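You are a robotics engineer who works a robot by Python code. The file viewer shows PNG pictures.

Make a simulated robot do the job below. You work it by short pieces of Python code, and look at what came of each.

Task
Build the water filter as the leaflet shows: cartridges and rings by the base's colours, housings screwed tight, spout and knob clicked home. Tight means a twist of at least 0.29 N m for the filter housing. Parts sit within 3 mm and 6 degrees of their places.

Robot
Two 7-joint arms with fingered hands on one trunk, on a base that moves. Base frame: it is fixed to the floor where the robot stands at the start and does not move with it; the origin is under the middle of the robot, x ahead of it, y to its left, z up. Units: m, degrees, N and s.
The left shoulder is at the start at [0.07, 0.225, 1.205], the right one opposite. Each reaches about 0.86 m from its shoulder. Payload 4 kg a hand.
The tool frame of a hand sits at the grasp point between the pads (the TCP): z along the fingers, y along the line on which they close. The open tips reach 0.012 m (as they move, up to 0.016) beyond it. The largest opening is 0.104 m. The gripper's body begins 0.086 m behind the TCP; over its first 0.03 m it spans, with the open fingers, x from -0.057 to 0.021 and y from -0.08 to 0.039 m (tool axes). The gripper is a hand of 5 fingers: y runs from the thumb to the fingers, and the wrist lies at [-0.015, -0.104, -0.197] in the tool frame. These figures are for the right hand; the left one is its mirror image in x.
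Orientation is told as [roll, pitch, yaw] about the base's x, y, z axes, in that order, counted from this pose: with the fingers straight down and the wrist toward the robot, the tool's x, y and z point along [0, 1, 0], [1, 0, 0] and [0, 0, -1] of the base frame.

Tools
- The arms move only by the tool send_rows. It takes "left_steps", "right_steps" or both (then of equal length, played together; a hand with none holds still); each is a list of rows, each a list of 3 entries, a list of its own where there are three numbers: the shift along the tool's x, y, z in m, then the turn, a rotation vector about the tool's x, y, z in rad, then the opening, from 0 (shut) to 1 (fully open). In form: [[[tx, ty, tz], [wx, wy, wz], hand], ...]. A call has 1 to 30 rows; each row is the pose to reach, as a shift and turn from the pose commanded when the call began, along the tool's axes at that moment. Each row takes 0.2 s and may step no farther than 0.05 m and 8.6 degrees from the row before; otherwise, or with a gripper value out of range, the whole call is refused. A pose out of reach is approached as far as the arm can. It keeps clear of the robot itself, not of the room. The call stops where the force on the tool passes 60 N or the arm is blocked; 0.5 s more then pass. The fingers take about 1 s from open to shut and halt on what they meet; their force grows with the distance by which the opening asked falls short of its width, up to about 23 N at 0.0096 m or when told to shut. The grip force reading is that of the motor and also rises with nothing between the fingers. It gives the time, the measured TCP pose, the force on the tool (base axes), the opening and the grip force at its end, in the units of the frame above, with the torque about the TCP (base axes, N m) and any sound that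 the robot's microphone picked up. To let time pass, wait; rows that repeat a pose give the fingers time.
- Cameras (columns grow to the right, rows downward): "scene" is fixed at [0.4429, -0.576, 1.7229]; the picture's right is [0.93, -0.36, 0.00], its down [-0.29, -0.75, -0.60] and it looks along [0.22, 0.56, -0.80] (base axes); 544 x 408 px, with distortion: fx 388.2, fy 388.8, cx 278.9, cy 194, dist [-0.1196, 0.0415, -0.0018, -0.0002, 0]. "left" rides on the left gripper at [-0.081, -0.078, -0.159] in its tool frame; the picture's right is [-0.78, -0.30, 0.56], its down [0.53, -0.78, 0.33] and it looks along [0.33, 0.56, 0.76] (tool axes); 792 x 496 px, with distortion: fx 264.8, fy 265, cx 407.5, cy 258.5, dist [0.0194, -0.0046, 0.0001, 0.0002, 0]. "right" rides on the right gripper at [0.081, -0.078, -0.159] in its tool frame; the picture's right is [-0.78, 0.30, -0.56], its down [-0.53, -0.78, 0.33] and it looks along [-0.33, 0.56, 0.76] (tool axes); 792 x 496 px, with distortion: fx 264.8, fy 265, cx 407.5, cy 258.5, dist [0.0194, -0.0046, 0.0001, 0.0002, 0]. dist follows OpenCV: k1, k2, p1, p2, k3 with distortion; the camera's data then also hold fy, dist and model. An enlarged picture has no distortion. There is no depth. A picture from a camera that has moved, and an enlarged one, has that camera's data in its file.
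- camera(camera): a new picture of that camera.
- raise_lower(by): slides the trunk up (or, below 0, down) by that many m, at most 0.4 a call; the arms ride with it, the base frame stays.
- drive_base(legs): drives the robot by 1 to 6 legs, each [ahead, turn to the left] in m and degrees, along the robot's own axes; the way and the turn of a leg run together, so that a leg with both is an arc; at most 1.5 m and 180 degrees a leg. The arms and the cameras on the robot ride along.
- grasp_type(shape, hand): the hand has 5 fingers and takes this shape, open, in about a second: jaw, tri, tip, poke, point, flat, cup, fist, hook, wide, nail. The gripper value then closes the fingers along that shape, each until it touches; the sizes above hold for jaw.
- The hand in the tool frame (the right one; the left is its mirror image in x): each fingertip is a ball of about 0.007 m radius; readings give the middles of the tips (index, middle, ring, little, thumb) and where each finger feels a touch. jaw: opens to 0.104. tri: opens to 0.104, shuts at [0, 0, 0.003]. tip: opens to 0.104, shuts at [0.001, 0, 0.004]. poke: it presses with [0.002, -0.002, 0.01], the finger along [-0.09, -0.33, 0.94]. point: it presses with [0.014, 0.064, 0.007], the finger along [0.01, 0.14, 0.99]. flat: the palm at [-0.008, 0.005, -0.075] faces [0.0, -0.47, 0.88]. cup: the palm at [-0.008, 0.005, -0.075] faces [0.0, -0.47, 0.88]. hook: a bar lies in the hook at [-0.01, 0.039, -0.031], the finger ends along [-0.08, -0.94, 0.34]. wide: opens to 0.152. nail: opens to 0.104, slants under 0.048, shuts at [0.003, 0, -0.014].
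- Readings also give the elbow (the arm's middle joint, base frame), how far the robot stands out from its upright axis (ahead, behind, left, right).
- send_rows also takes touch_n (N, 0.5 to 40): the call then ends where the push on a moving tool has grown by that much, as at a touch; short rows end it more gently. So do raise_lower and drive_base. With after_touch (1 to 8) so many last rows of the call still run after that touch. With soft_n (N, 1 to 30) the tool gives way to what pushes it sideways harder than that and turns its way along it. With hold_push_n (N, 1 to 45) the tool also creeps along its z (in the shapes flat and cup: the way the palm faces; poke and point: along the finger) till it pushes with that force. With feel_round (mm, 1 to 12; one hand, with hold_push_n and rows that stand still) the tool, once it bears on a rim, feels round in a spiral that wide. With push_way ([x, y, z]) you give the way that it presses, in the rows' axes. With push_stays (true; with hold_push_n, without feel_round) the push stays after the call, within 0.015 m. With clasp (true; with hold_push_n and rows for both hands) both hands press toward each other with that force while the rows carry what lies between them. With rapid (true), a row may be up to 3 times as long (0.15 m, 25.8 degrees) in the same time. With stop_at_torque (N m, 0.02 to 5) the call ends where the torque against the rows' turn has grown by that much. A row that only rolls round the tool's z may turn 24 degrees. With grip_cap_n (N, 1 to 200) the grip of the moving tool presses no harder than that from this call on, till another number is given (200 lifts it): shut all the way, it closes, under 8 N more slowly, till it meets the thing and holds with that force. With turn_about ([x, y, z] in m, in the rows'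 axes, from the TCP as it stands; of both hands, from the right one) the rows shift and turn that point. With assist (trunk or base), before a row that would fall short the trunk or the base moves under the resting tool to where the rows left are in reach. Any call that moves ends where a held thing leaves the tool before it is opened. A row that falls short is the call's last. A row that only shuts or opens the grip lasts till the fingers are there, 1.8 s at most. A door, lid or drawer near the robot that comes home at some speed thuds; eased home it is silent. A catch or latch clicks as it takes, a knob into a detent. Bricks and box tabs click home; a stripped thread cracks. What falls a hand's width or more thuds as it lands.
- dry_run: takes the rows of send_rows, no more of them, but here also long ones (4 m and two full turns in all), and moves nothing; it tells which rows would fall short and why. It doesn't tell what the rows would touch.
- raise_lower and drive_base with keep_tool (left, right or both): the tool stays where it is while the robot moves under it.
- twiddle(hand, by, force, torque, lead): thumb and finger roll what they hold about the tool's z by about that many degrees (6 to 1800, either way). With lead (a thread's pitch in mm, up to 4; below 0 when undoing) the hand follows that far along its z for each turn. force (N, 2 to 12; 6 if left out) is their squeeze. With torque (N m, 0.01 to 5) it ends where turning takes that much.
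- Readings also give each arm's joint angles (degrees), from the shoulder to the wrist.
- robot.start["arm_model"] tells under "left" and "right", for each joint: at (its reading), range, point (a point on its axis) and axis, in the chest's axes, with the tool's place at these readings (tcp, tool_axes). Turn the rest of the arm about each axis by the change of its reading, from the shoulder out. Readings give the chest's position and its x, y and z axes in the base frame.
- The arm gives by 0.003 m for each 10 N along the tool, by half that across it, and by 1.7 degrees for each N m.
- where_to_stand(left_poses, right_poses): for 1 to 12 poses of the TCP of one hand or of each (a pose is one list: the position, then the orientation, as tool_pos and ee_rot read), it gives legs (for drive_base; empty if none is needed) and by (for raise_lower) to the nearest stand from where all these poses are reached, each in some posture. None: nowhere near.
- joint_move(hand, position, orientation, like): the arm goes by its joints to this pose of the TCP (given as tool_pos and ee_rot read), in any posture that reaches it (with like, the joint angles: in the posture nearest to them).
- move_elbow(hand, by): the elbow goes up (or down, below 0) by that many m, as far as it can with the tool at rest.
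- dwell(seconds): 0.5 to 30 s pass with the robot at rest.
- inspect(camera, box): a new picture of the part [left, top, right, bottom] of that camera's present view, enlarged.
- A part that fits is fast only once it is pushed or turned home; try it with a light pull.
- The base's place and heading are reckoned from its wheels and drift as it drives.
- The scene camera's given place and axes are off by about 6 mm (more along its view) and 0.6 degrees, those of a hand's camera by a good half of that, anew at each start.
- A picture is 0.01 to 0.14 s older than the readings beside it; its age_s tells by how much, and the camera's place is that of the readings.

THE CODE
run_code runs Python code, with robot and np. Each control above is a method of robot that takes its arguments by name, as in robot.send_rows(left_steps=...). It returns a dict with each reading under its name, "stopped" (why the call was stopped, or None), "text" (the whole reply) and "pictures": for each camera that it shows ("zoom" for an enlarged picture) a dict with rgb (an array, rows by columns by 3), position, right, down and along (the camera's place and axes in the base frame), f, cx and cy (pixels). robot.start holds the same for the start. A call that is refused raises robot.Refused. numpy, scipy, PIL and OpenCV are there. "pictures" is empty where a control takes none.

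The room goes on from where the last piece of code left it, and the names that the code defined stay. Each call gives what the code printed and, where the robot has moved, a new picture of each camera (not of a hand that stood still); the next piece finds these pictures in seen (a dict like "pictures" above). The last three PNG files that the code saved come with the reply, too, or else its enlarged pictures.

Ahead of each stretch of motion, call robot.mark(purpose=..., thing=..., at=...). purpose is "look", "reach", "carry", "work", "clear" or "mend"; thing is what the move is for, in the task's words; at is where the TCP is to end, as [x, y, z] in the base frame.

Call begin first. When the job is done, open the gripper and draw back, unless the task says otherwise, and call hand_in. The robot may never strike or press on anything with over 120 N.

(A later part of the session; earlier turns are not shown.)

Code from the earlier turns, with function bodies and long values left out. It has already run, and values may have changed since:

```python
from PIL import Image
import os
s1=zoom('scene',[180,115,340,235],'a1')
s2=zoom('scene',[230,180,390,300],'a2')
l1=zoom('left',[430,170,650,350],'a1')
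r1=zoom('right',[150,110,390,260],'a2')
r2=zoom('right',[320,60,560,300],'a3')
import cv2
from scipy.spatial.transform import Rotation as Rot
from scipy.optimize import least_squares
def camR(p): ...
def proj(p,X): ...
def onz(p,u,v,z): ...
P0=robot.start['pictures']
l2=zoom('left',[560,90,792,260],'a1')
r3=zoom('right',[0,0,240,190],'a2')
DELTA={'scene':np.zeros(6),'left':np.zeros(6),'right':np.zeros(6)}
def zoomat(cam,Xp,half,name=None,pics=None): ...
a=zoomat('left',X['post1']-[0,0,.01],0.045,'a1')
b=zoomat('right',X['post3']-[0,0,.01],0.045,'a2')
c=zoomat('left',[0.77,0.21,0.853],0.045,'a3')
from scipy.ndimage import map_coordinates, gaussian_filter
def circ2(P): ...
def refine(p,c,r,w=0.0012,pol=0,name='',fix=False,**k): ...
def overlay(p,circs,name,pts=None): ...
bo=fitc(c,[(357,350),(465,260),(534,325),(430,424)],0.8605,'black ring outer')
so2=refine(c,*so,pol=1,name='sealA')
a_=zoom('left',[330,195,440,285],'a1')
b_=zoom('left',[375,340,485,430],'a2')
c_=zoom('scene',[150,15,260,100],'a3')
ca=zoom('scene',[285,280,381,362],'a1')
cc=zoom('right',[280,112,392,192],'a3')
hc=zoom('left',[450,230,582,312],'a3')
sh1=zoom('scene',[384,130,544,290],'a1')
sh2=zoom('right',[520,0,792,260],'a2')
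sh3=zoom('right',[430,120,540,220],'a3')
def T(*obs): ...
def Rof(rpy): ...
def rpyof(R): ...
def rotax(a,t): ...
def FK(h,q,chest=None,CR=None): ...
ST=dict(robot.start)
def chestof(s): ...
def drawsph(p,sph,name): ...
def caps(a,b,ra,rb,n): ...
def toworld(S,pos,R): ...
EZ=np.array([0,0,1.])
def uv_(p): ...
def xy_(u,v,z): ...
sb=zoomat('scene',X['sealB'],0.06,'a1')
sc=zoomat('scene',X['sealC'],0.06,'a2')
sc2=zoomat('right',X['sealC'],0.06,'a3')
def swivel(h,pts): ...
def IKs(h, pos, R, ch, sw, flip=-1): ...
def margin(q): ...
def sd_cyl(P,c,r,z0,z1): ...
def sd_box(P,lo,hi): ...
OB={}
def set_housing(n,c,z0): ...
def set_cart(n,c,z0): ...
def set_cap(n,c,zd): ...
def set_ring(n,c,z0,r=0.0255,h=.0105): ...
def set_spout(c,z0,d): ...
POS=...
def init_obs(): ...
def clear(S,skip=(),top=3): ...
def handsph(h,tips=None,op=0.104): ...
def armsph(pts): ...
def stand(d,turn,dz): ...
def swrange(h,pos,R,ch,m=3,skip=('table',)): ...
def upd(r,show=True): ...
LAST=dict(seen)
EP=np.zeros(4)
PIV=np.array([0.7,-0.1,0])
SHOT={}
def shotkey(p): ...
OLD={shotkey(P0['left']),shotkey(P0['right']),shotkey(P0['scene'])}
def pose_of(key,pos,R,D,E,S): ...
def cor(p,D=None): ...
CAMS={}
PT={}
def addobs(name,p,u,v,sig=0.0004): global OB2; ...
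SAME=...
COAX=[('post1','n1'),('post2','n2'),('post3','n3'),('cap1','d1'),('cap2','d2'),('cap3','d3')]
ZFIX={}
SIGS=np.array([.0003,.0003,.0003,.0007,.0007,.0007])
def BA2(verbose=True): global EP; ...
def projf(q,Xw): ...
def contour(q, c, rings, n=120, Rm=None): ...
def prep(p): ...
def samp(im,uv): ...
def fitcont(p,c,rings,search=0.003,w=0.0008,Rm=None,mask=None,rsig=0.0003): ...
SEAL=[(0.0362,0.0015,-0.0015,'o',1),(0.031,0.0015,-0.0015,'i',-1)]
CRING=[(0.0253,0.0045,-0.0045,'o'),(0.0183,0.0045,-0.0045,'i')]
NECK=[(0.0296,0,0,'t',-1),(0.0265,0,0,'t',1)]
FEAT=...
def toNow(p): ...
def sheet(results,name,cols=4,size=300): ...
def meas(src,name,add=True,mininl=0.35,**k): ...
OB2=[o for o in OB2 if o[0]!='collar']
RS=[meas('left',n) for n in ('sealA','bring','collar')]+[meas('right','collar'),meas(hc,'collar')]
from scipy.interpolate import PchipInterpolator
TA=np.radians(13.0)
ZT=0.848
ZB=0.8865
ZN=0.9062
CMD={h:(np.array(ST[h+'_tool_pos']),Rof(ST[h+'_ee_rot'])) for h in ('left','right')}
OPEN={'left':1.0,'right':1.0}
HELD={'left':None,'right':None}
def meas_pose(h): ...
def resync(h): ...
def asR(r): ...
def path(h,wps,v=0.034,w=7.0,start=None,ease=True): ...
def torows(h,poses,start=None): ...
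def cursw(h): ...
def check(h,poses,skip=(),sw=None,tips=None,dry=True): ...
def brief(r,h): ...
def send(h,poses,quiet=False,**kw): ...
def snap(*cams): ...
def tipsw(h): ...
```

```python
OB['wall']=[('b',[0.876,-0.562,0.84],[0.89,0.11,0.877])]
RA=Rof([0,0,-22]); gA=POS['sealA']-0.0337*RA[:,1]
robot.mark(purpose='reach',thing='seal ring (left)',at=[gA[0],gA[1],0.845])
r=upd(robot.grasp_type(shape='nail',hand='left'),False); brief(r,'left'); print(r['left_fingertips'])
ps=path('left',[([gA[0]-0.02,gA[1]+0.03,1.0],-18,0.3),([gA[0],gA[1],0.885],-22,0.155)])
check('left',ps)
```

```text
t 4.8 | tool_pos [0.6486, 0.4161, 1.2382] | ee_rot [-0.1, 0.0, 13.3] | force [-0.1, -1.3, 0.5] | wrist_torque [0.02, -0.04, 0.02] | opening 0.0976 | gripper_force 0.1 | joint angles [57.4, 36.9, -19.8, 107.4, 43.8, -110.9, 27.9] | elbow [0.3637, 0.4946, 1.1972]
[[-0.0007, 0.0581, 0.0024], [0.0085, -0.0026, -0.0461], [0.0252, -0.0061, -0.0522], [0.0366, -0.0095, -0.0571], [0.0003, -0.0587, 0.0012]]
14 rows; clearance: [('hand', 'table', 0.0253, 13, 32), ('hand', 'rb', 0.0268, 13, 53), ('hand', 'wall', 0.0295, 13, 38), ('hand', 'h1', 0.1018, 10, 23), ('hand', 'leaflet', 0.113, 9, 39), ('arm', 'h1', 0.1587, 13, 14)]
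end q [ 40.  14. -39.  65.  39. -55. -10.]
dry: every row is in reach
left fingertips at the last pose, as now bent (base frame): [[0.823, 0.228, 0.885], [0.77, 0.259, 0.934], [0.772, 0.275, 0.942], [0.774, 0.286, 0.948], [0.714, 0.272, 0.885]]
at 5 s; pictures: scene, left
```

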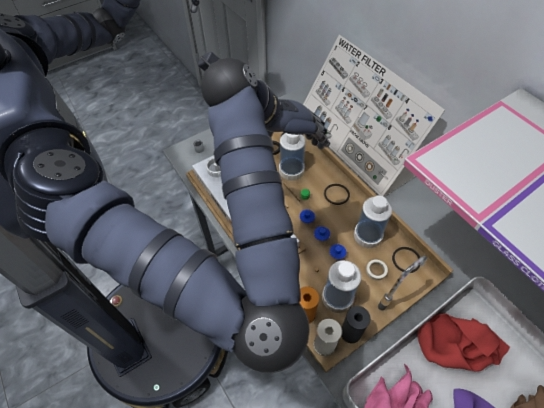

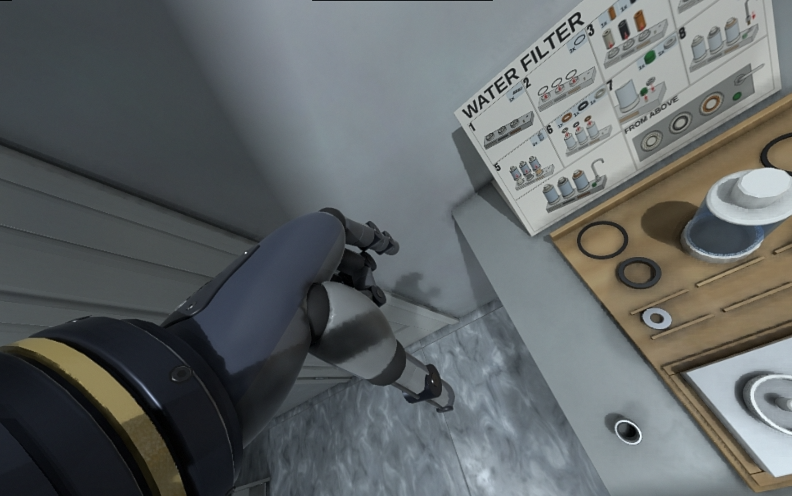

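```python
print(ST['chest position'],ST['chest axes'],ST['right_tool_pos'],ST['right_ee_rot'])
resync('left');resync('right')
ps=path('left',[([gA[0]-0.02,gA[1]+0.03,1.0],-18,0.3),([gA[0],gA[1],0.885],-22,0.155)])
r=send('left',ps); print(r['left_fingertips'])
snap('left','right','scene')
RS=[meas('left',n) for n in ('bring','collar','knob','sealB','n1','n2','sealA')]+[meas('right',n) for n in ('n1','n2','n3','hole','sealB','sealC','oring','wring','knob','d1','d2','d3','white','black')]
sheet([x for x in RS if x],'a1',6,200)
z=zoomat('left',CMD['left'][0],0.045,'a2')
print(ST['chest position'],ST['chest axes'])
```

```text
[0.1595, 0.0176, 1.324] [[0.9738, 0.2272, 0.0003], [-0.2272, 0.9738, 0.0002], [-0.0003, -0.0003, 1.0]] [0.6341, -0.1242, 1.2104] [0.1, 0.0, 13.1]
t 10.4 | tool_pos [0.7704, 0.2516, 0.8836] | ee_rot [0.0, 0.3, -22.2] | force [0.5, 0.2, -0.1] | wrist_torque [-0.03, -0.01, 0.01] | opening 0.0173 | gripper_force 0.0 | joint angles [42.1, 16.5, -44.9, 65.7, 42.3, -53.7, -6.5] | elbow [0.3785, 0.382, 1.0952]
   > left joints allow a turn about the tool's z of: [50.0, -110.0]
   cmd [0.7717 0.2503 0.885 ] [  0.   0. -22.]
[[-0.0028, 0.0141, -0.014], [0.0086, -0.0033, -0.0483], [0.0246, -0.0071, -0.0555], [0.0361, -0.0083, -0.0617], [-0.003, -0.0167, -0.0161]]
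bring left d(mm) [-1.39  1.41] dr [-0.27 -0.17] inl 0.78 
collar left d(mm) [-0.57  1.3 ] dr [0.49] inl 0.77 
knob left d(mm) [-1.39  1.89] dr [-0.07] inl 0.33 REJECT
sealB left none
Traceback (most recent call last):
  File "code28", line 7, in <module>
    RS=[meas('left',n) for n in ('bring','collar','knob','sealB','n1','n2','sealA')]+[meas('right',n) for n in ('n1','n2','n3','hole','sealB','sealC','oring','wring','knob','d1','d2','d3','white','black')]
        ~~~~^^^^^^^^^^
  File "code24", line 76, in meas
    p=zoomat(src,PT[name],max(FEAT[name][0][0]*1.35,0.02)) if isinstance(src,str) else src
      ~~~~~~^^^^^^^^^^^^^^^^^^^^^^^^^^^^^^^^^^^^^^^^^^^^^^
  File "code8", line 11, in zoomat
    return zoom(cam,box,name)
  File "code7", line 17, in zoom
    r=robot.inspect(camera=cam,box=[float(b) for b in box])
Refused: -26580.45641672215 is not a number from 0 to 792
at 10 s; pictures: scene, left, 081_zoom.png, 082_zoom.png, 083_zoom.png
```

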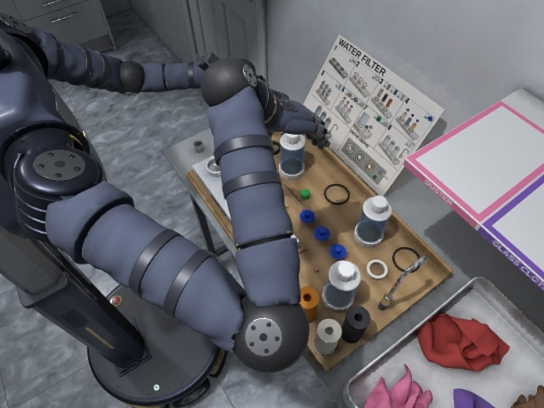

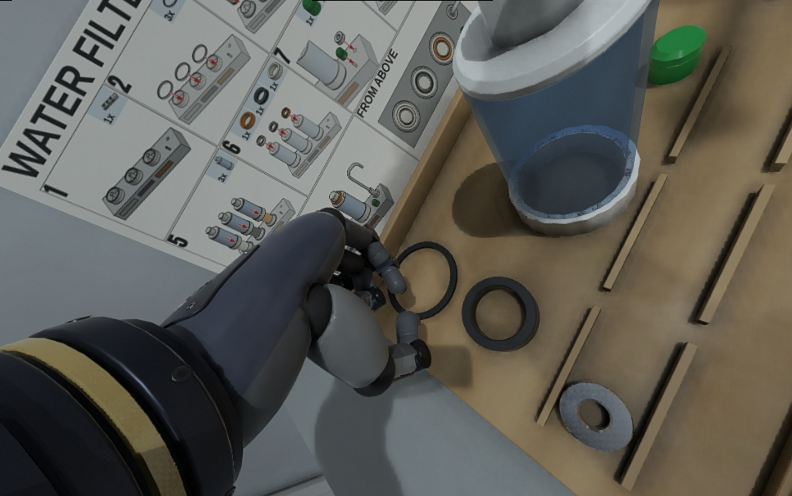

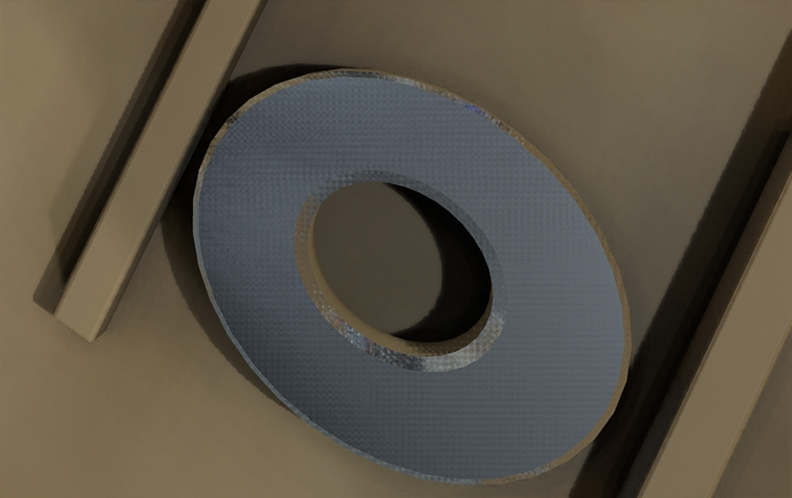

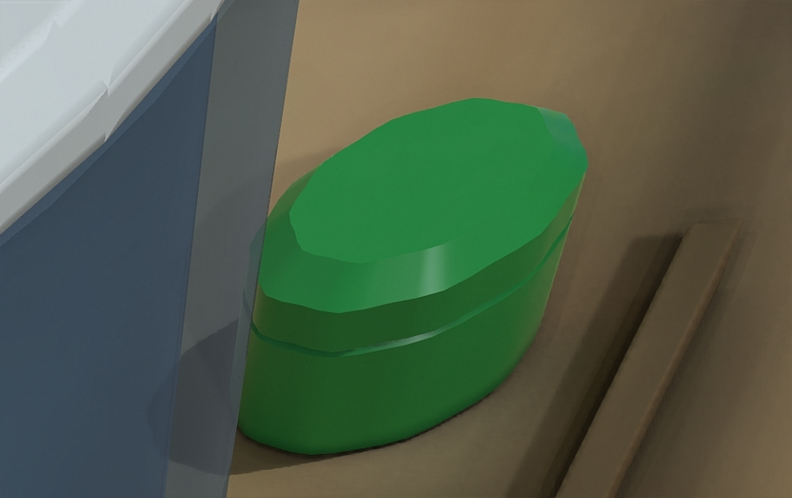

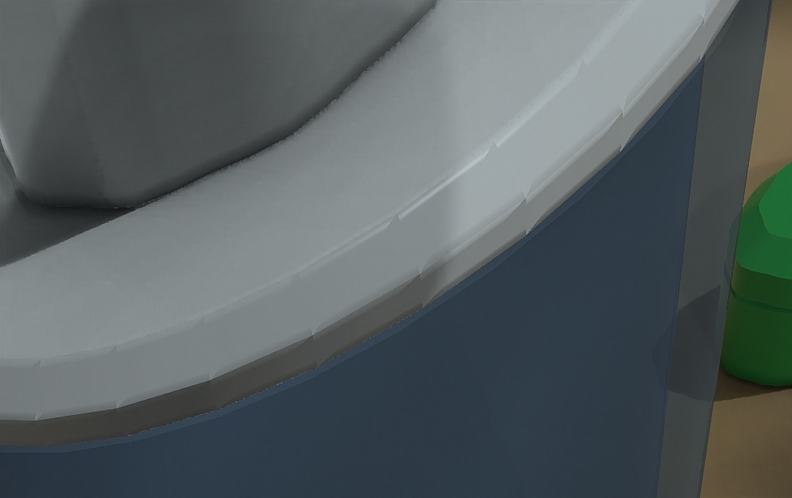

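```python
def inview(cam,Xp,m=8):
    base=LAST[cam]; q=cor(base); d=(np.array(Xp)-q['position'])@camR(q)
    if d[2]<0.02 or np.hypot(d[0],d[1])/d[2]>1.9: return False
    c=proj(q,Xp)[0]; H,W=base['rgb'].shape[:2]
    return m<c[0]<W-m and m<c[1]<H-m
_meas=meas
def meas(src,name,**k):
    if isinstance(src,str) and not inview(src,PT[name]): print(name,src,'out of view'); return None
    return _meas(src,name,**k)
LOOSE={k for k in SHOT if k not in OLD}
import inspect as _insp
class _S:
    pass
def BA2(verbose=True):
    global EP
    names=[n for n in PT if any(o[0]==n for o in OB2)]; cams=['scene','left','right']; shots=[k for k in CAMS if k[0]!='scene' and any(o[1]==k for o in OB2)]
    ni={n:i for i,n in enumerate(names)}
    x0=np.concatenate([DELTA[c] for c in cams]+[EP]+[SHOT.get(k,np.zeros(6)) for k in shots]+[PT[n] for n in names])
    sig={'scene':np.array([.004,.004,.008,.007,.007,.007]),'left':np.array([.002,.002,.003,.004,.004,.004])}; sig['right']=sig['left']
    grp={}
    for o in OB2: grp.setdefault(o[1],[]).append(o)
    G={k:(np.array([ni[o[0]] for o in L]),np.array([o[2] for o in L]),np.array([o[3] for o in L])) for k,L in grp.items()}
    o0=22+6*len(shots)
    def unpack(x): return {c:x[6*i:6*i+6] for i,c in enumerate(cams)},x[18:22],{k:x[22+6*i:28+6*i] for i,k in enumerate(shots)},x[o0:].reshape(-1,3)
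    def obsres(x):
        D,E,S,Xs=unpack(x); out={}
        for k,(idx,N,sg) in G.items():
            pos,R=pose_of(k,*CAMS[k],D,E,S); Y=(Xs[idx]-pos)@R
            out[k]=Y-N*(Y*N).sum(1)[:,None]
        return out
    def res(x):
        D,E,S,Xs=unpack(x)
        r=[D[c]/sig[c] for c in cams]+[E/np.array([.01,.01,.0005,.02])]+[S[k]/(SIGS*(6 if k in LOOSE else 1)) for k in shots]
        for k,e in obsres(x).items():
            e=e/G[k][2][:,None]; nn=np.linalg.norm(e,axis=1,keepdims=True)+1e-9
            r.append((e*np.sqrt(2/(np.sqrt(1+nn**2)+1))).ravel())
        for g in SAME:
            zz=np.array([Xs[ni[n],2] for n in g if n in ni])
            if len(zz)>1: r.append((zz-zz.mean())/0.0002)
        for a_,b_ in COAX:
            if a_ in ni and b_ in ni: r.append((Xs[ni[a_],:2]-Xs[ni[b_],:2])/0.0002)
        for n,(z,s_) in ZFIX.items():
            if n in ni: r.append([(Xs[ni[n],2]-z)/s_])
        r.append(((Xs-x0[o0:].reshape(-1,3))/0.02).ravel())
        return np.concatenate(r)
    s=least_squares(res,x0,x_scale=0.001,method='trf',max_nfev=12)
    D,E,S,Xs=unpack(s.x)
    DELTA.update({c:D[c].copy() for c in cams}); EP=E.copy(); SHOT.update({k:S[k].copy() for k in shots})
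    for n in names: PT[n]=Xs[ni[n]].copy()
    if verbose:
        er={}
        for k,e in obsres(s.x).items():
            for i,ee in zip(G[k][0],e): er.setdefault(names[i],[]).append(round(float(np.linalg.norm(ee))*1000,1))
        for n in names:
            if (verbose is True and n in FEAT) or (verbose is not True and n in verbose): print(n,PT[n],er[n])
        print('cost',round(s.cost,1),'EP',EP); print(DELTA)
        print('shots',[(k[0][0],np.round(S[k]*1000,1).tolist()) for k in shots[-5:]])
RS=[meas('left',n) for n in ('bring','collar','sealA')]+[meas('right',n) for n in ('n1','n2','n3','hole','sealA','bring','sealB','sealC','oring','wring','knob','d1','d2','d3','white','black')]
sheet([x for x in RS if x],'a1',7,170)
BA2()
z=zoomat('left',CMD['left'][0],0.045,'a2')
print(ST['chest position'],ST['chest axes'])
print('cam in tool',(LAST['left']['position']-meas_pose('left')[0])@meas_pose('left')[1],'FK',FK('left',ST['left_joint angles'],*chestof(ST))[0])
```

```text
bring left d(mm) [-1.39  1.4 ] dr [-0.27 -0.17] inl 0.79 
collar left d(mm) [-0.58  1.29] dr [0.5] inl 0.78 
sealA left d(mm) [-2.15  1.01] dr [ 0.05 -0.35] inl 0.74 
n1 right d(mm) [0.33 0.92] dr [0.09 0.02] inl 0.90 
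n2 right d(mm) [0.32 0.85] dr [0.06 0.01] inl 0.90 
n3 right d(mm) [0.33 0.72] dr [0.1 0. ] inl 0.86 
hole right d(mm) [0.38 0.48] dr [-0.02] inl 1.00 
sealA right d(mm) [0.52 0.56] dr [0.35 0.09] inl 0.75 
bring right d(mm) [0.44 0.58] dr [ 0.12 -0.09] inl 0.84 
sealB right d(mm) [0.49 0.42] dr [0.31 0.13] inl 0.97 
sealC right d(mm) [ 0.68 -0.08] dr [0.26 0.12] inl 0.91 
oring right d(mm) [0.14 0.2 ] dr [-0.08  0.05] inl 0.77 
wring right d(mm) [ 0.63 -0.21] dr [ 0.21 -0.01] inl 0.60 
knob right d(mm) [0.49 0.45] dr [0.47] inl 0.79 
d1 right d(mm) [0.49 0.35] dr [0.03] inl 0.84 
d2 right d(mm) [0.39 0.25] dr [0.05] inl 0.82 
d3 right d(mm) [0.45 0.11] dr [0.07] inl 0.84 
white right d(mm) [ 0.42 -0.44] dr [0.54 0.01] inl 0.60 
black right d(mm) [ 0.43 -0.5 ] dr [ 0.46 -0.34] inl 0.65 
hole [ 0.6285 -0.1109  0.8838] [0.2, 0.2, 0.0, 0.1]
collar [0.6577 0.2257 0.8545] [1.4, 0.0, 0.1, 0.1, 0.1]
oring [ 0.607  -0.206   0.8506] [0.1, 0.1, 0.0, 0.0]
knob [0.7508 0.0115 0.855 ] [0.1, 0.1, 0.5, 0.1, 0.0]
sealB [ 0.8375 -0.0156  0.8467] [0.0, 0.0, 0.3, 0.1, 0.1]
sealC [ 0.9116 -0.2701  0.8467] [0.1, 0.1, 0.0, 0.0]
wring [ 0.8241 -0.2671  0.8507] [0.1, 0.8, 0.0, 0.1]
sealA [0.8057 0.2394 0.8467] [0.0, 0.0, 0.0, 0.1, 0.0]
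bring [0.7305 0.2168 0.8506] [0.0, 0.0, 0.1, 0.1, 0.1]
orange [ 0.6128 -0.3034  0.9488] [0.0]
white [ 0.6257 -0.3849  0.9488] [0.1, 0.1, 0.1]
black [ 0.6935 -0.3822  0.9488] [0.1, 0.1, 0.0]
n1 [0.5421 0.1664 0.9037] [0.1, 0.0, 0.0, 0.0]
d1 [ 0.7231 -0.0634  0.8626] [0.2, 0.1, 0.1, 0.1, 0.1]
n2 [0.5645 0.0691 0.9037] [0.1, 0.1, 0.1, 0.1, 0.1]
d2 [ 0.7376 -0.1266  0.8626] [0.1, 0.2, 0.0, 0.1]
n3 [ 0.5869 -0.0283  0.9036] [0.1, 0.1, 0.1, 0.1, 0.1]
d3 [ 0.7521 -0.1898  0.8626] [0.1, 0.3, 0.0, 0.0]
cost 38.5 EP [-0.0021  0.0016 -0.0001  0.0045]
{'scene': array([ 0.0026, -0.0053, -0.0038,  0.0062,  0.0004,  0.0077]), 'left': array([-0.0014, -0.0018, -0.0019, -0.0034, -0.0046, -0.0009]), 'right': array([-0.0009,  0.0008,  0.0041, -0.0031, -0.0011,  0.0039])}
shots [('r', [-0.0, -0.1, -0.0, -0.4, 0.3, -0.3]), ('r', [0.7, 1.5, 1.0, -0.1, 0.1, -0.6]), ('l', [-0.1, -0.5, -0.9, -0.8, 1.5, -1.3]), ('l', [-0.0, -0.1, 0.1, -0.1, -0.1, -0.0]), ('r', [-0.0, 0.1, -0.0, 0.5, -0.2, 0.1])]
[0.1612, 0.0181, 1.3238] [[0.9738, 0.2272, -0.0001], [-0.2272, 0.9738, 0.0], [0.0001, 0.0, 1.0]]
cam in tool [-0.0818 -0.0804 -0.1586] FK [0.77   0.2518 0.8836]
at 10 s; pictures: a1.png, a2.png
```

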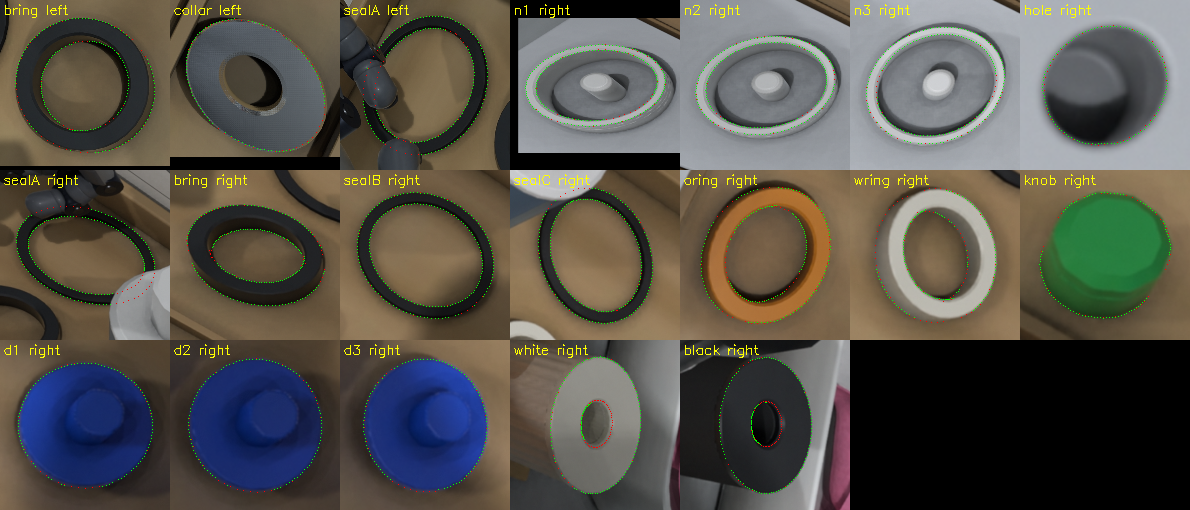

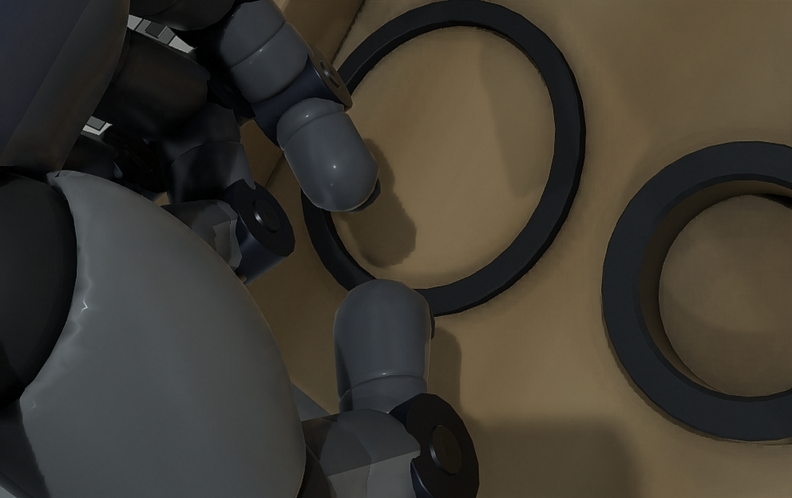

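```python
MR={'left':np.array([[-0.777,-0.296,0.5554],[0.534,-0.7772,0.3328],[0.333,0.5552,0.7622]]).T,'right':np.array([[-0.777,0.296,-0.5554],[-0.534,-0.7772,0.3328],[-0.333,0.5552,0.7622]]).T}
for h in MR: U,_,Vt=np.linalg.svd(MR[h]); MR[h]=U@Vt
MP={'left':np.array([-0.0812,-0.0785,-0.1592]),'right':np.array([0.0812,-0.0785,-0.1592])}
MSTAT=[]
def campose(h,p=None):
    p=p or LAST[h]; R=camR(p)@MR[h].T; return np.array(p['position'])-R@MP[h],R
def posecmp(h):
    p,R=campose(h); pm,Rm=meas_pose(h)
    MSTAT.append((h,R.T@(pm-p),Rot.from_matrix(R.T@Rm).as_rotvec()))
    print(h,'cam-tcp',p,rpyof(R).round(2),'| read',pm,'| cmd',CMD[h][0],rpyof(CMD[h][1]).round(2))
posecmp('left');posecmp('right')
def tipsc(h):
    p,R=campose(h); return p+np.array(ST[h+'_fingertips'])@R.T
tw=tipsc('left'); print(tw[[0,4]])
drawsph(z,np.c_[tw,np.full(5,0.007)],'a1')
z_=zoomat('right',CMD['left'][0],0.04); drawsph(z_,np.c_[tw,np.full(5,0.007)],'a2')
```

```text
left cam-tcp [0.7684 0.2522 0.8831] [  0.1    0.31 -22.11] | read [0.7704 0.2516 0.8836] | cmd [0.7717 0.2503 0.885 ] [  0.   0. -22.]
right cam-tcp [ 0.6338 -0.1231  1.2108] [-0.12  0.07 13.1 ] | read [ 0.6345 -0.1238  1.2103] | cmd [ 0.6341 -0.1242  1.2104] [ 0.1  0.  13.1]
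[[0.7805 0.2442 0.897 ]
 [0.7519 0.2556 0.8993]]
at 10 s; pictures: a1.png, a2.png
```

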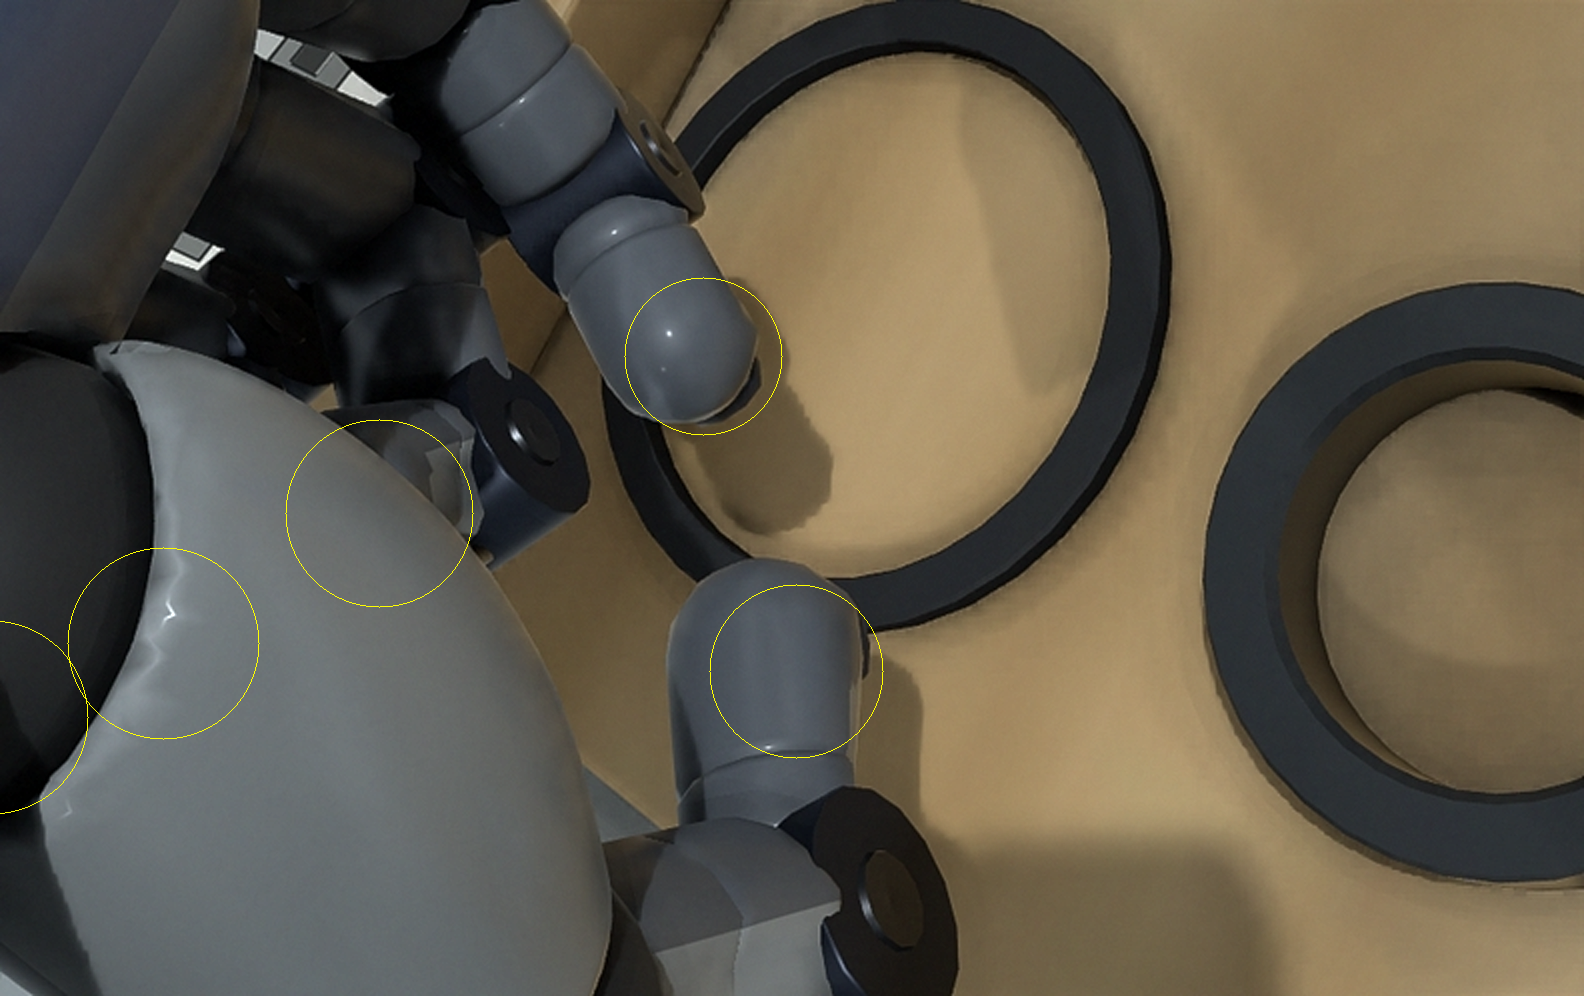

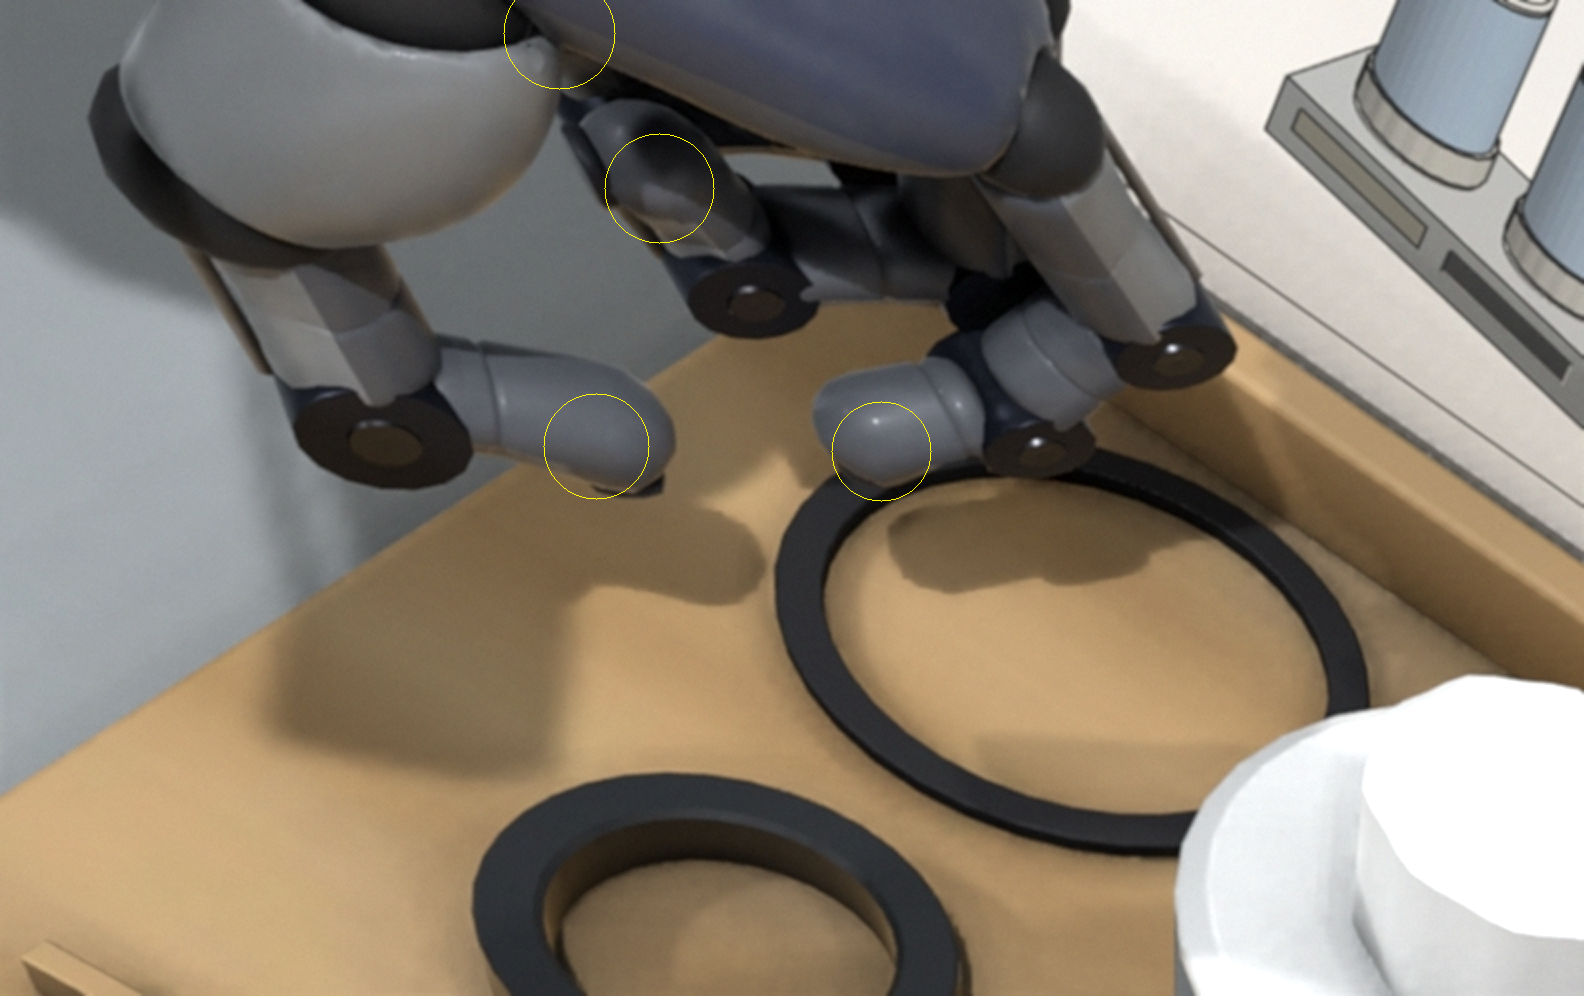

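```python
p_,R_=campose('left',P0['left']); tw0=p_+np.array(robot.start['left_fingertips'])@R_.T
tw0=np.array([toNow(t) for t in tw0])
drawsph(a_,np.c_[tw0,np.full(5,0.007)],'b1'); drawsph(b_,np.c_[tw0,np.full(5,0.007)],'b2'); drawsph(c_,np.c_[tw0,np.full(5,0.007)],'b3')
ims=[Image.open(n+'.png') for n in ('b1','b2','b3')]
W=Image.new('RGB',(1500,600)); W.paste(ims[0].crop((550,300,1150,900)),(0,0)); W.paste(ims[1].crop((700,300,1200,900)),(600,0)); W.paste(ims[2].crop((250,500,450,750)).resize((300,300*250//200)),(1100,0)); W.paste(ims[2].crop((650,480,830,640)).resize((270,240)),(1100,360)); W.save('a1.png')
os.remove('b1.png');os.remove('b2.png');os.remove('b3.png')
```

```text
at 10 s; pictures: a1.png
```

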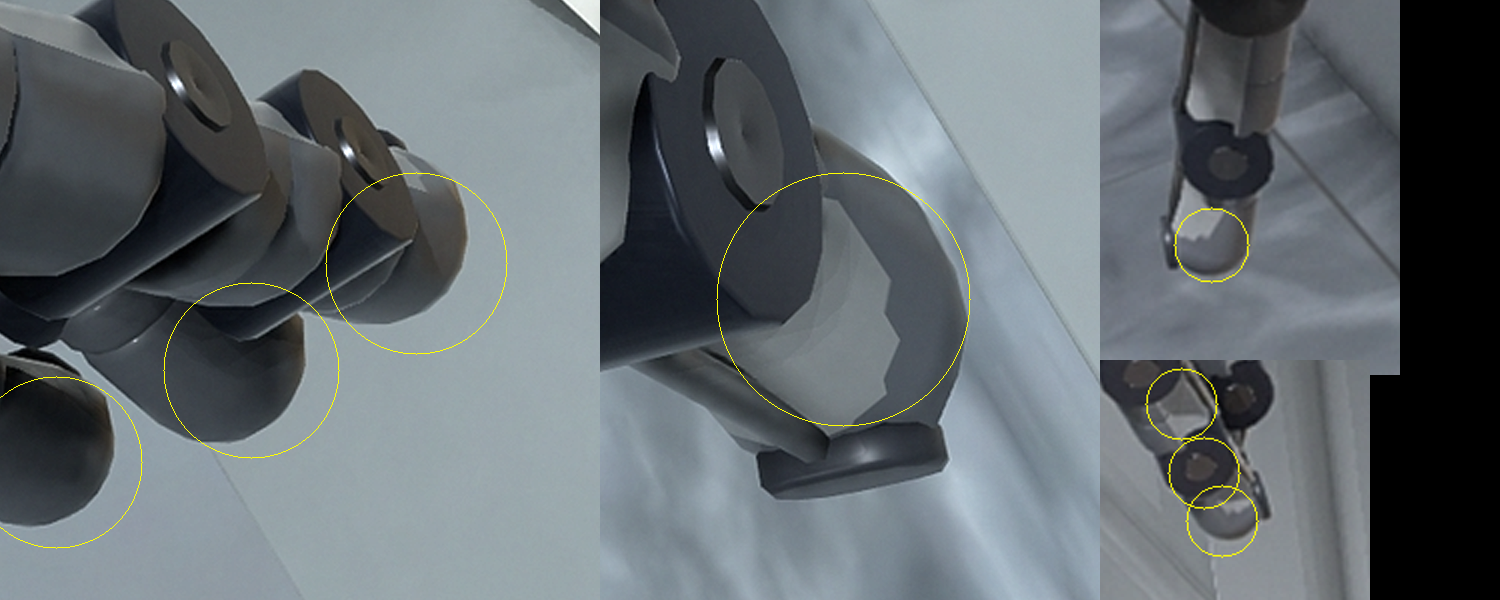

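```python
def syncobs():
    global ZT,ZB,ZN
    ZT=PT['sealB'][2]-0.0015; ZB=PT['hole'][2]; ZN=PT['n1'][2]
syncobs(); print(ZT,ZB,ZN)
def goto_rel(h,target,R=None):
    # commanded pose that brings the real (camera-based) TCP to target
    p,Rr=campose(h); return CMD[h][0]+(np.array(target)-p)
band=PT['sealA']-0.0337*RA[:,1]
tgt=band-RA@np.array([-0.003,-0.0012,0]); tgt[2]=ZT+0.004-0.007
c1=goto_rel('left',tgt); print(tgt,c1)
ps=path('left',[([c1[0],c1[1],c1[2]+0.015],RA),(c1,RA)],v=0.016)
r=send('left',ps)
r=send('left',[(CMD['left'][0],CMD['left'][1],OPEN['left'])]*4,hold_push_n=3)
print(r['left_fingertips'])
snap('left','right'); posecmp('left')
z=zoomat('left',CMD['left'][0]+[0,0,0.012],0.035,'a1'); z_=zoomat('right',CMD['left'][0]+[0,0,0.012],0.03,'a2')
```

```text
0.8452127631318854 0.8838394054682395 0.9036610284723477
[0.7767 0.2544 0.8422] [0.7799 0.2526 0.8441]
t 11.9 | tool_pos [0.7807, 0.2526, 0.8416] | ee_rot [0.0, 0.3, -22.2] | force [0.5, 0.2, 0.6] | wrist_torque [0.01, -0.01, 0.04] | opening 0.0152 | gripper_force 0.0 | joint angles [42.5, 12.7, -45.1, 54.6, 44.1, -46.9, -12.5] | elbow [0.3873, 0.3636, 1.0926]
   > left joints allow a turn about the tool's z of: [40.0, -100.0]
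   cmd [0.7799 0.2526 0.8441] [  0.   0. -22.]
t 13.2 | tool_pos [0.7797, 0.2531, 0.8371] | ee_rot [0.0, 0.3, -22.2] | force [-0.2, 0.0, -0.2] | wrist_torque [0.0, 0.02, -0.04] | opening 0.0152 | gripper_force 0.0 | joint angles [42.3, 12.5, -45.1, 53.8, 44.3, -46.1, -13.0] | elbow [0.3899, 0.3615, 1.0901]
   > left_mean force: [0.04, 0.1, 0.09]
   > right_mean force: [-0.04, -0.06, -0.19]
   > left joints allow a turn about the tool's z of: [30.0, -90.0]
   cmd [0.7797 0.2531 0.8371] [  0.    0.3 -22.2]
[[-0.0035, 0.0151, -0.0129], [0.0094, -0.0038, -0.0471], [0.0251, -0.0062, -0.0548], [0.0368, -0.0082, -0.0623], [-0.0031, -0.0155, -0.015]]
left cam-tcp [0.779  0.2542 0.8367] [  0.2    0.19 -22.04] | read [0.7797 0.2531 0.8371] | cmd [0.7797 0.2531 0.8371] [  0.    0.3 -22.2]
at 13 s; pictures: scene, left, a1.png, a2.png
```

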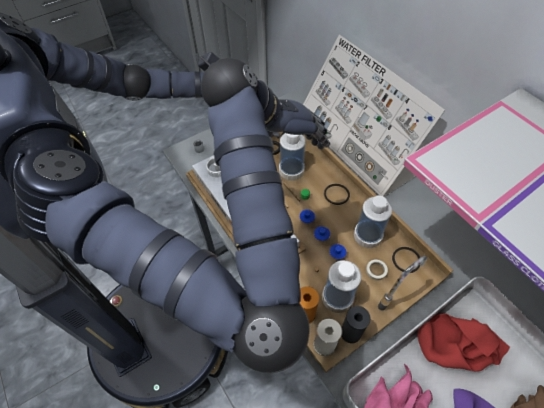

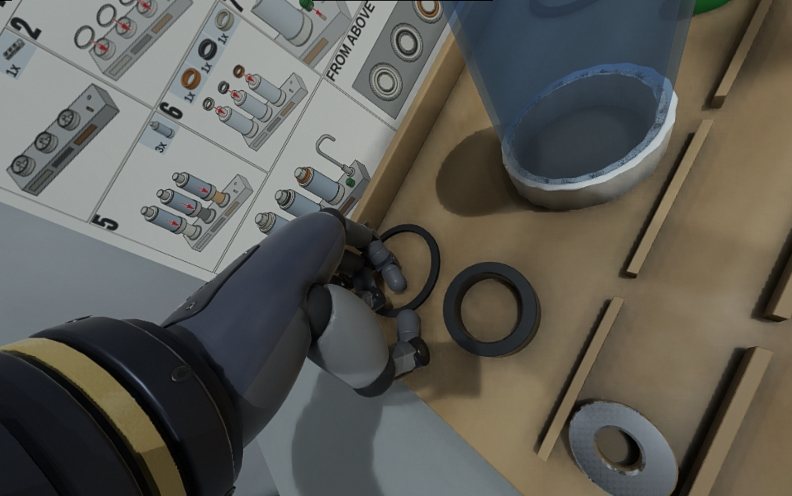

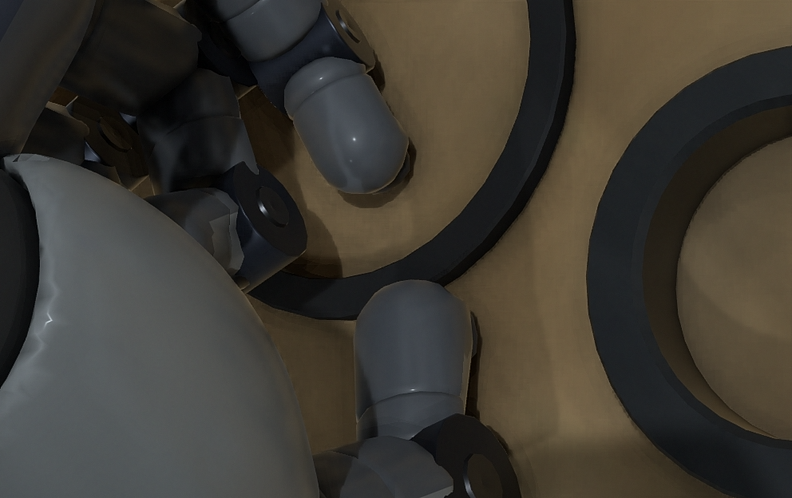

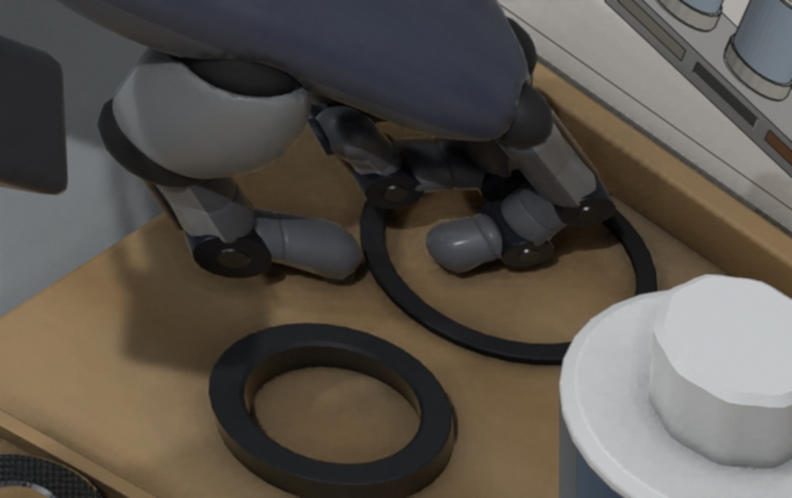

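```python
def sync(h,*others):
    snap(h,*others); CMD[h]=campose(h); print(h,'at',CMD[h][0],rpyof(CMD[h][1]).round(2))
def rel(h,rows,**kw):
    # rows in the tool frame, straight to send_rows
    r=robot.send_rows(**{h+'_steps':rows},**kw); upd(r,False); OPEN[h]=rows[-1][2]
    if r['stopped']: print('STOPPED:',r['stopped'])
    brief(r,h); sync(h); return r
Z3=[0,0,0]
o=OPEN['left']
r=rel('left',[[[0,-0.0015,0],Z3,o]]*5,hold_push_n=3)
print(r['left_fingertips'])
```

```text
t 14.5 | tool_pos [0.7775, 0.2535, 0.8325] | ee_rot [-0.1, 0.1, -22.1] | force [-0.8, -0.1, 2.6] | wrist_torque [-0.03, -0.06, -0.04] | opening 0.0161 | gripper_force 0.0 | joint angles [42.1, 12.3, -45.1, 53.2, 44.5, -45.5, -13.5] | elbow [0.388, 0.3595, 1.0909]
   > left_mean force: [0.07, -0.04, 0.97]
   > left_touch: [[-0.0059, 0.0171, -0.0074], -, -, -, -]
   > right_mean force: [-0.19, 0.28, -0.04]
   > left joints allow a turn about the tool's z of: [30.0, -90.0]
left at [0.7788 0.2532 0.833 ] [  0.07   0.14 -22.09]
[[-0.0032, 0.0143, -0.0131], [0.0094, -0.0038, -0.0471], [0.0251, -0.0062, -0.0548], [0.0368, -0.0082, -0.0623], [-0.0031, -0.0155, -0.015]]
at 14 s; pictures: scene, left
```

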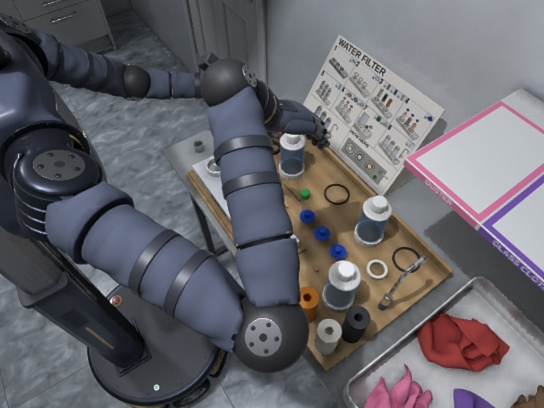

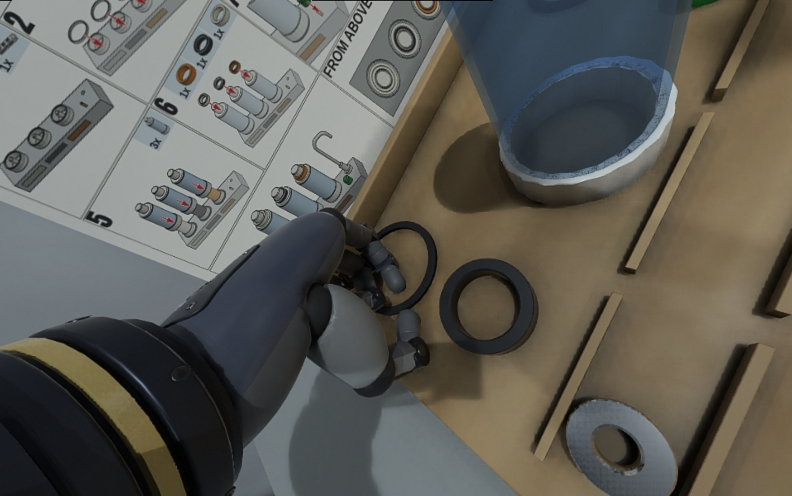

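```python
robot.mark(purpose='reach',thing='seal ring (left)',at=CMD['left'][0].tolist())
r=rel('left',[[Z3,Z3,0.0]]*3,hold_push_n=3,grip_cap_n=5)
print(r['left_fingertips'])
z=zoomat('left',CMD['left'][0]+[0,0,0.014],0.03,'a1'); snap('right'); z_=zoomat('right',CMD['left'][0]+[0,0,0.014],0.03,'a2')
```

```text
t 15.6 | tool_pos [0.7774, 0.2526, 0.8345] | ee_rot [0.0, 0.1, -22.0] | force [0.3, 0.2, 3.8] | wrist_torque [-0.01, 0.0, 0.0] | opening 0.0 | gripper_force 5.8 | joint angles [42.1, 12.3, -45.1, 53.3, 44.5, -45.5, -13.4] | elbow [0.388, 0.3595, 1.0909]
   > left_mean force: [0.77, -0.05, 3.14]
   > left_touch: [[-0.0034, 0.0033, -0.0083], -, -, -, [-0.0022, -0.0026, -0.0083]]
   > right_mean force: [0.19, -0.19, 0.17]
   > left joints allow a turn about the tool's z of: [30.0, -90.0]
left at [0.7789 0.2539 0.8335] [  0.14   0.05 -22.14]
[[-0.0035, 0.0059, -0.0125], [0.0094, -0.0038, -0.0471], [0.0251, -0.0062, -0.0548], [0.0368, -0.0082, -0.0623], [-0.0029, -0.0092, -0.0136]]
at 16 s; pictures: scene, left, a1.png, a2.png
```

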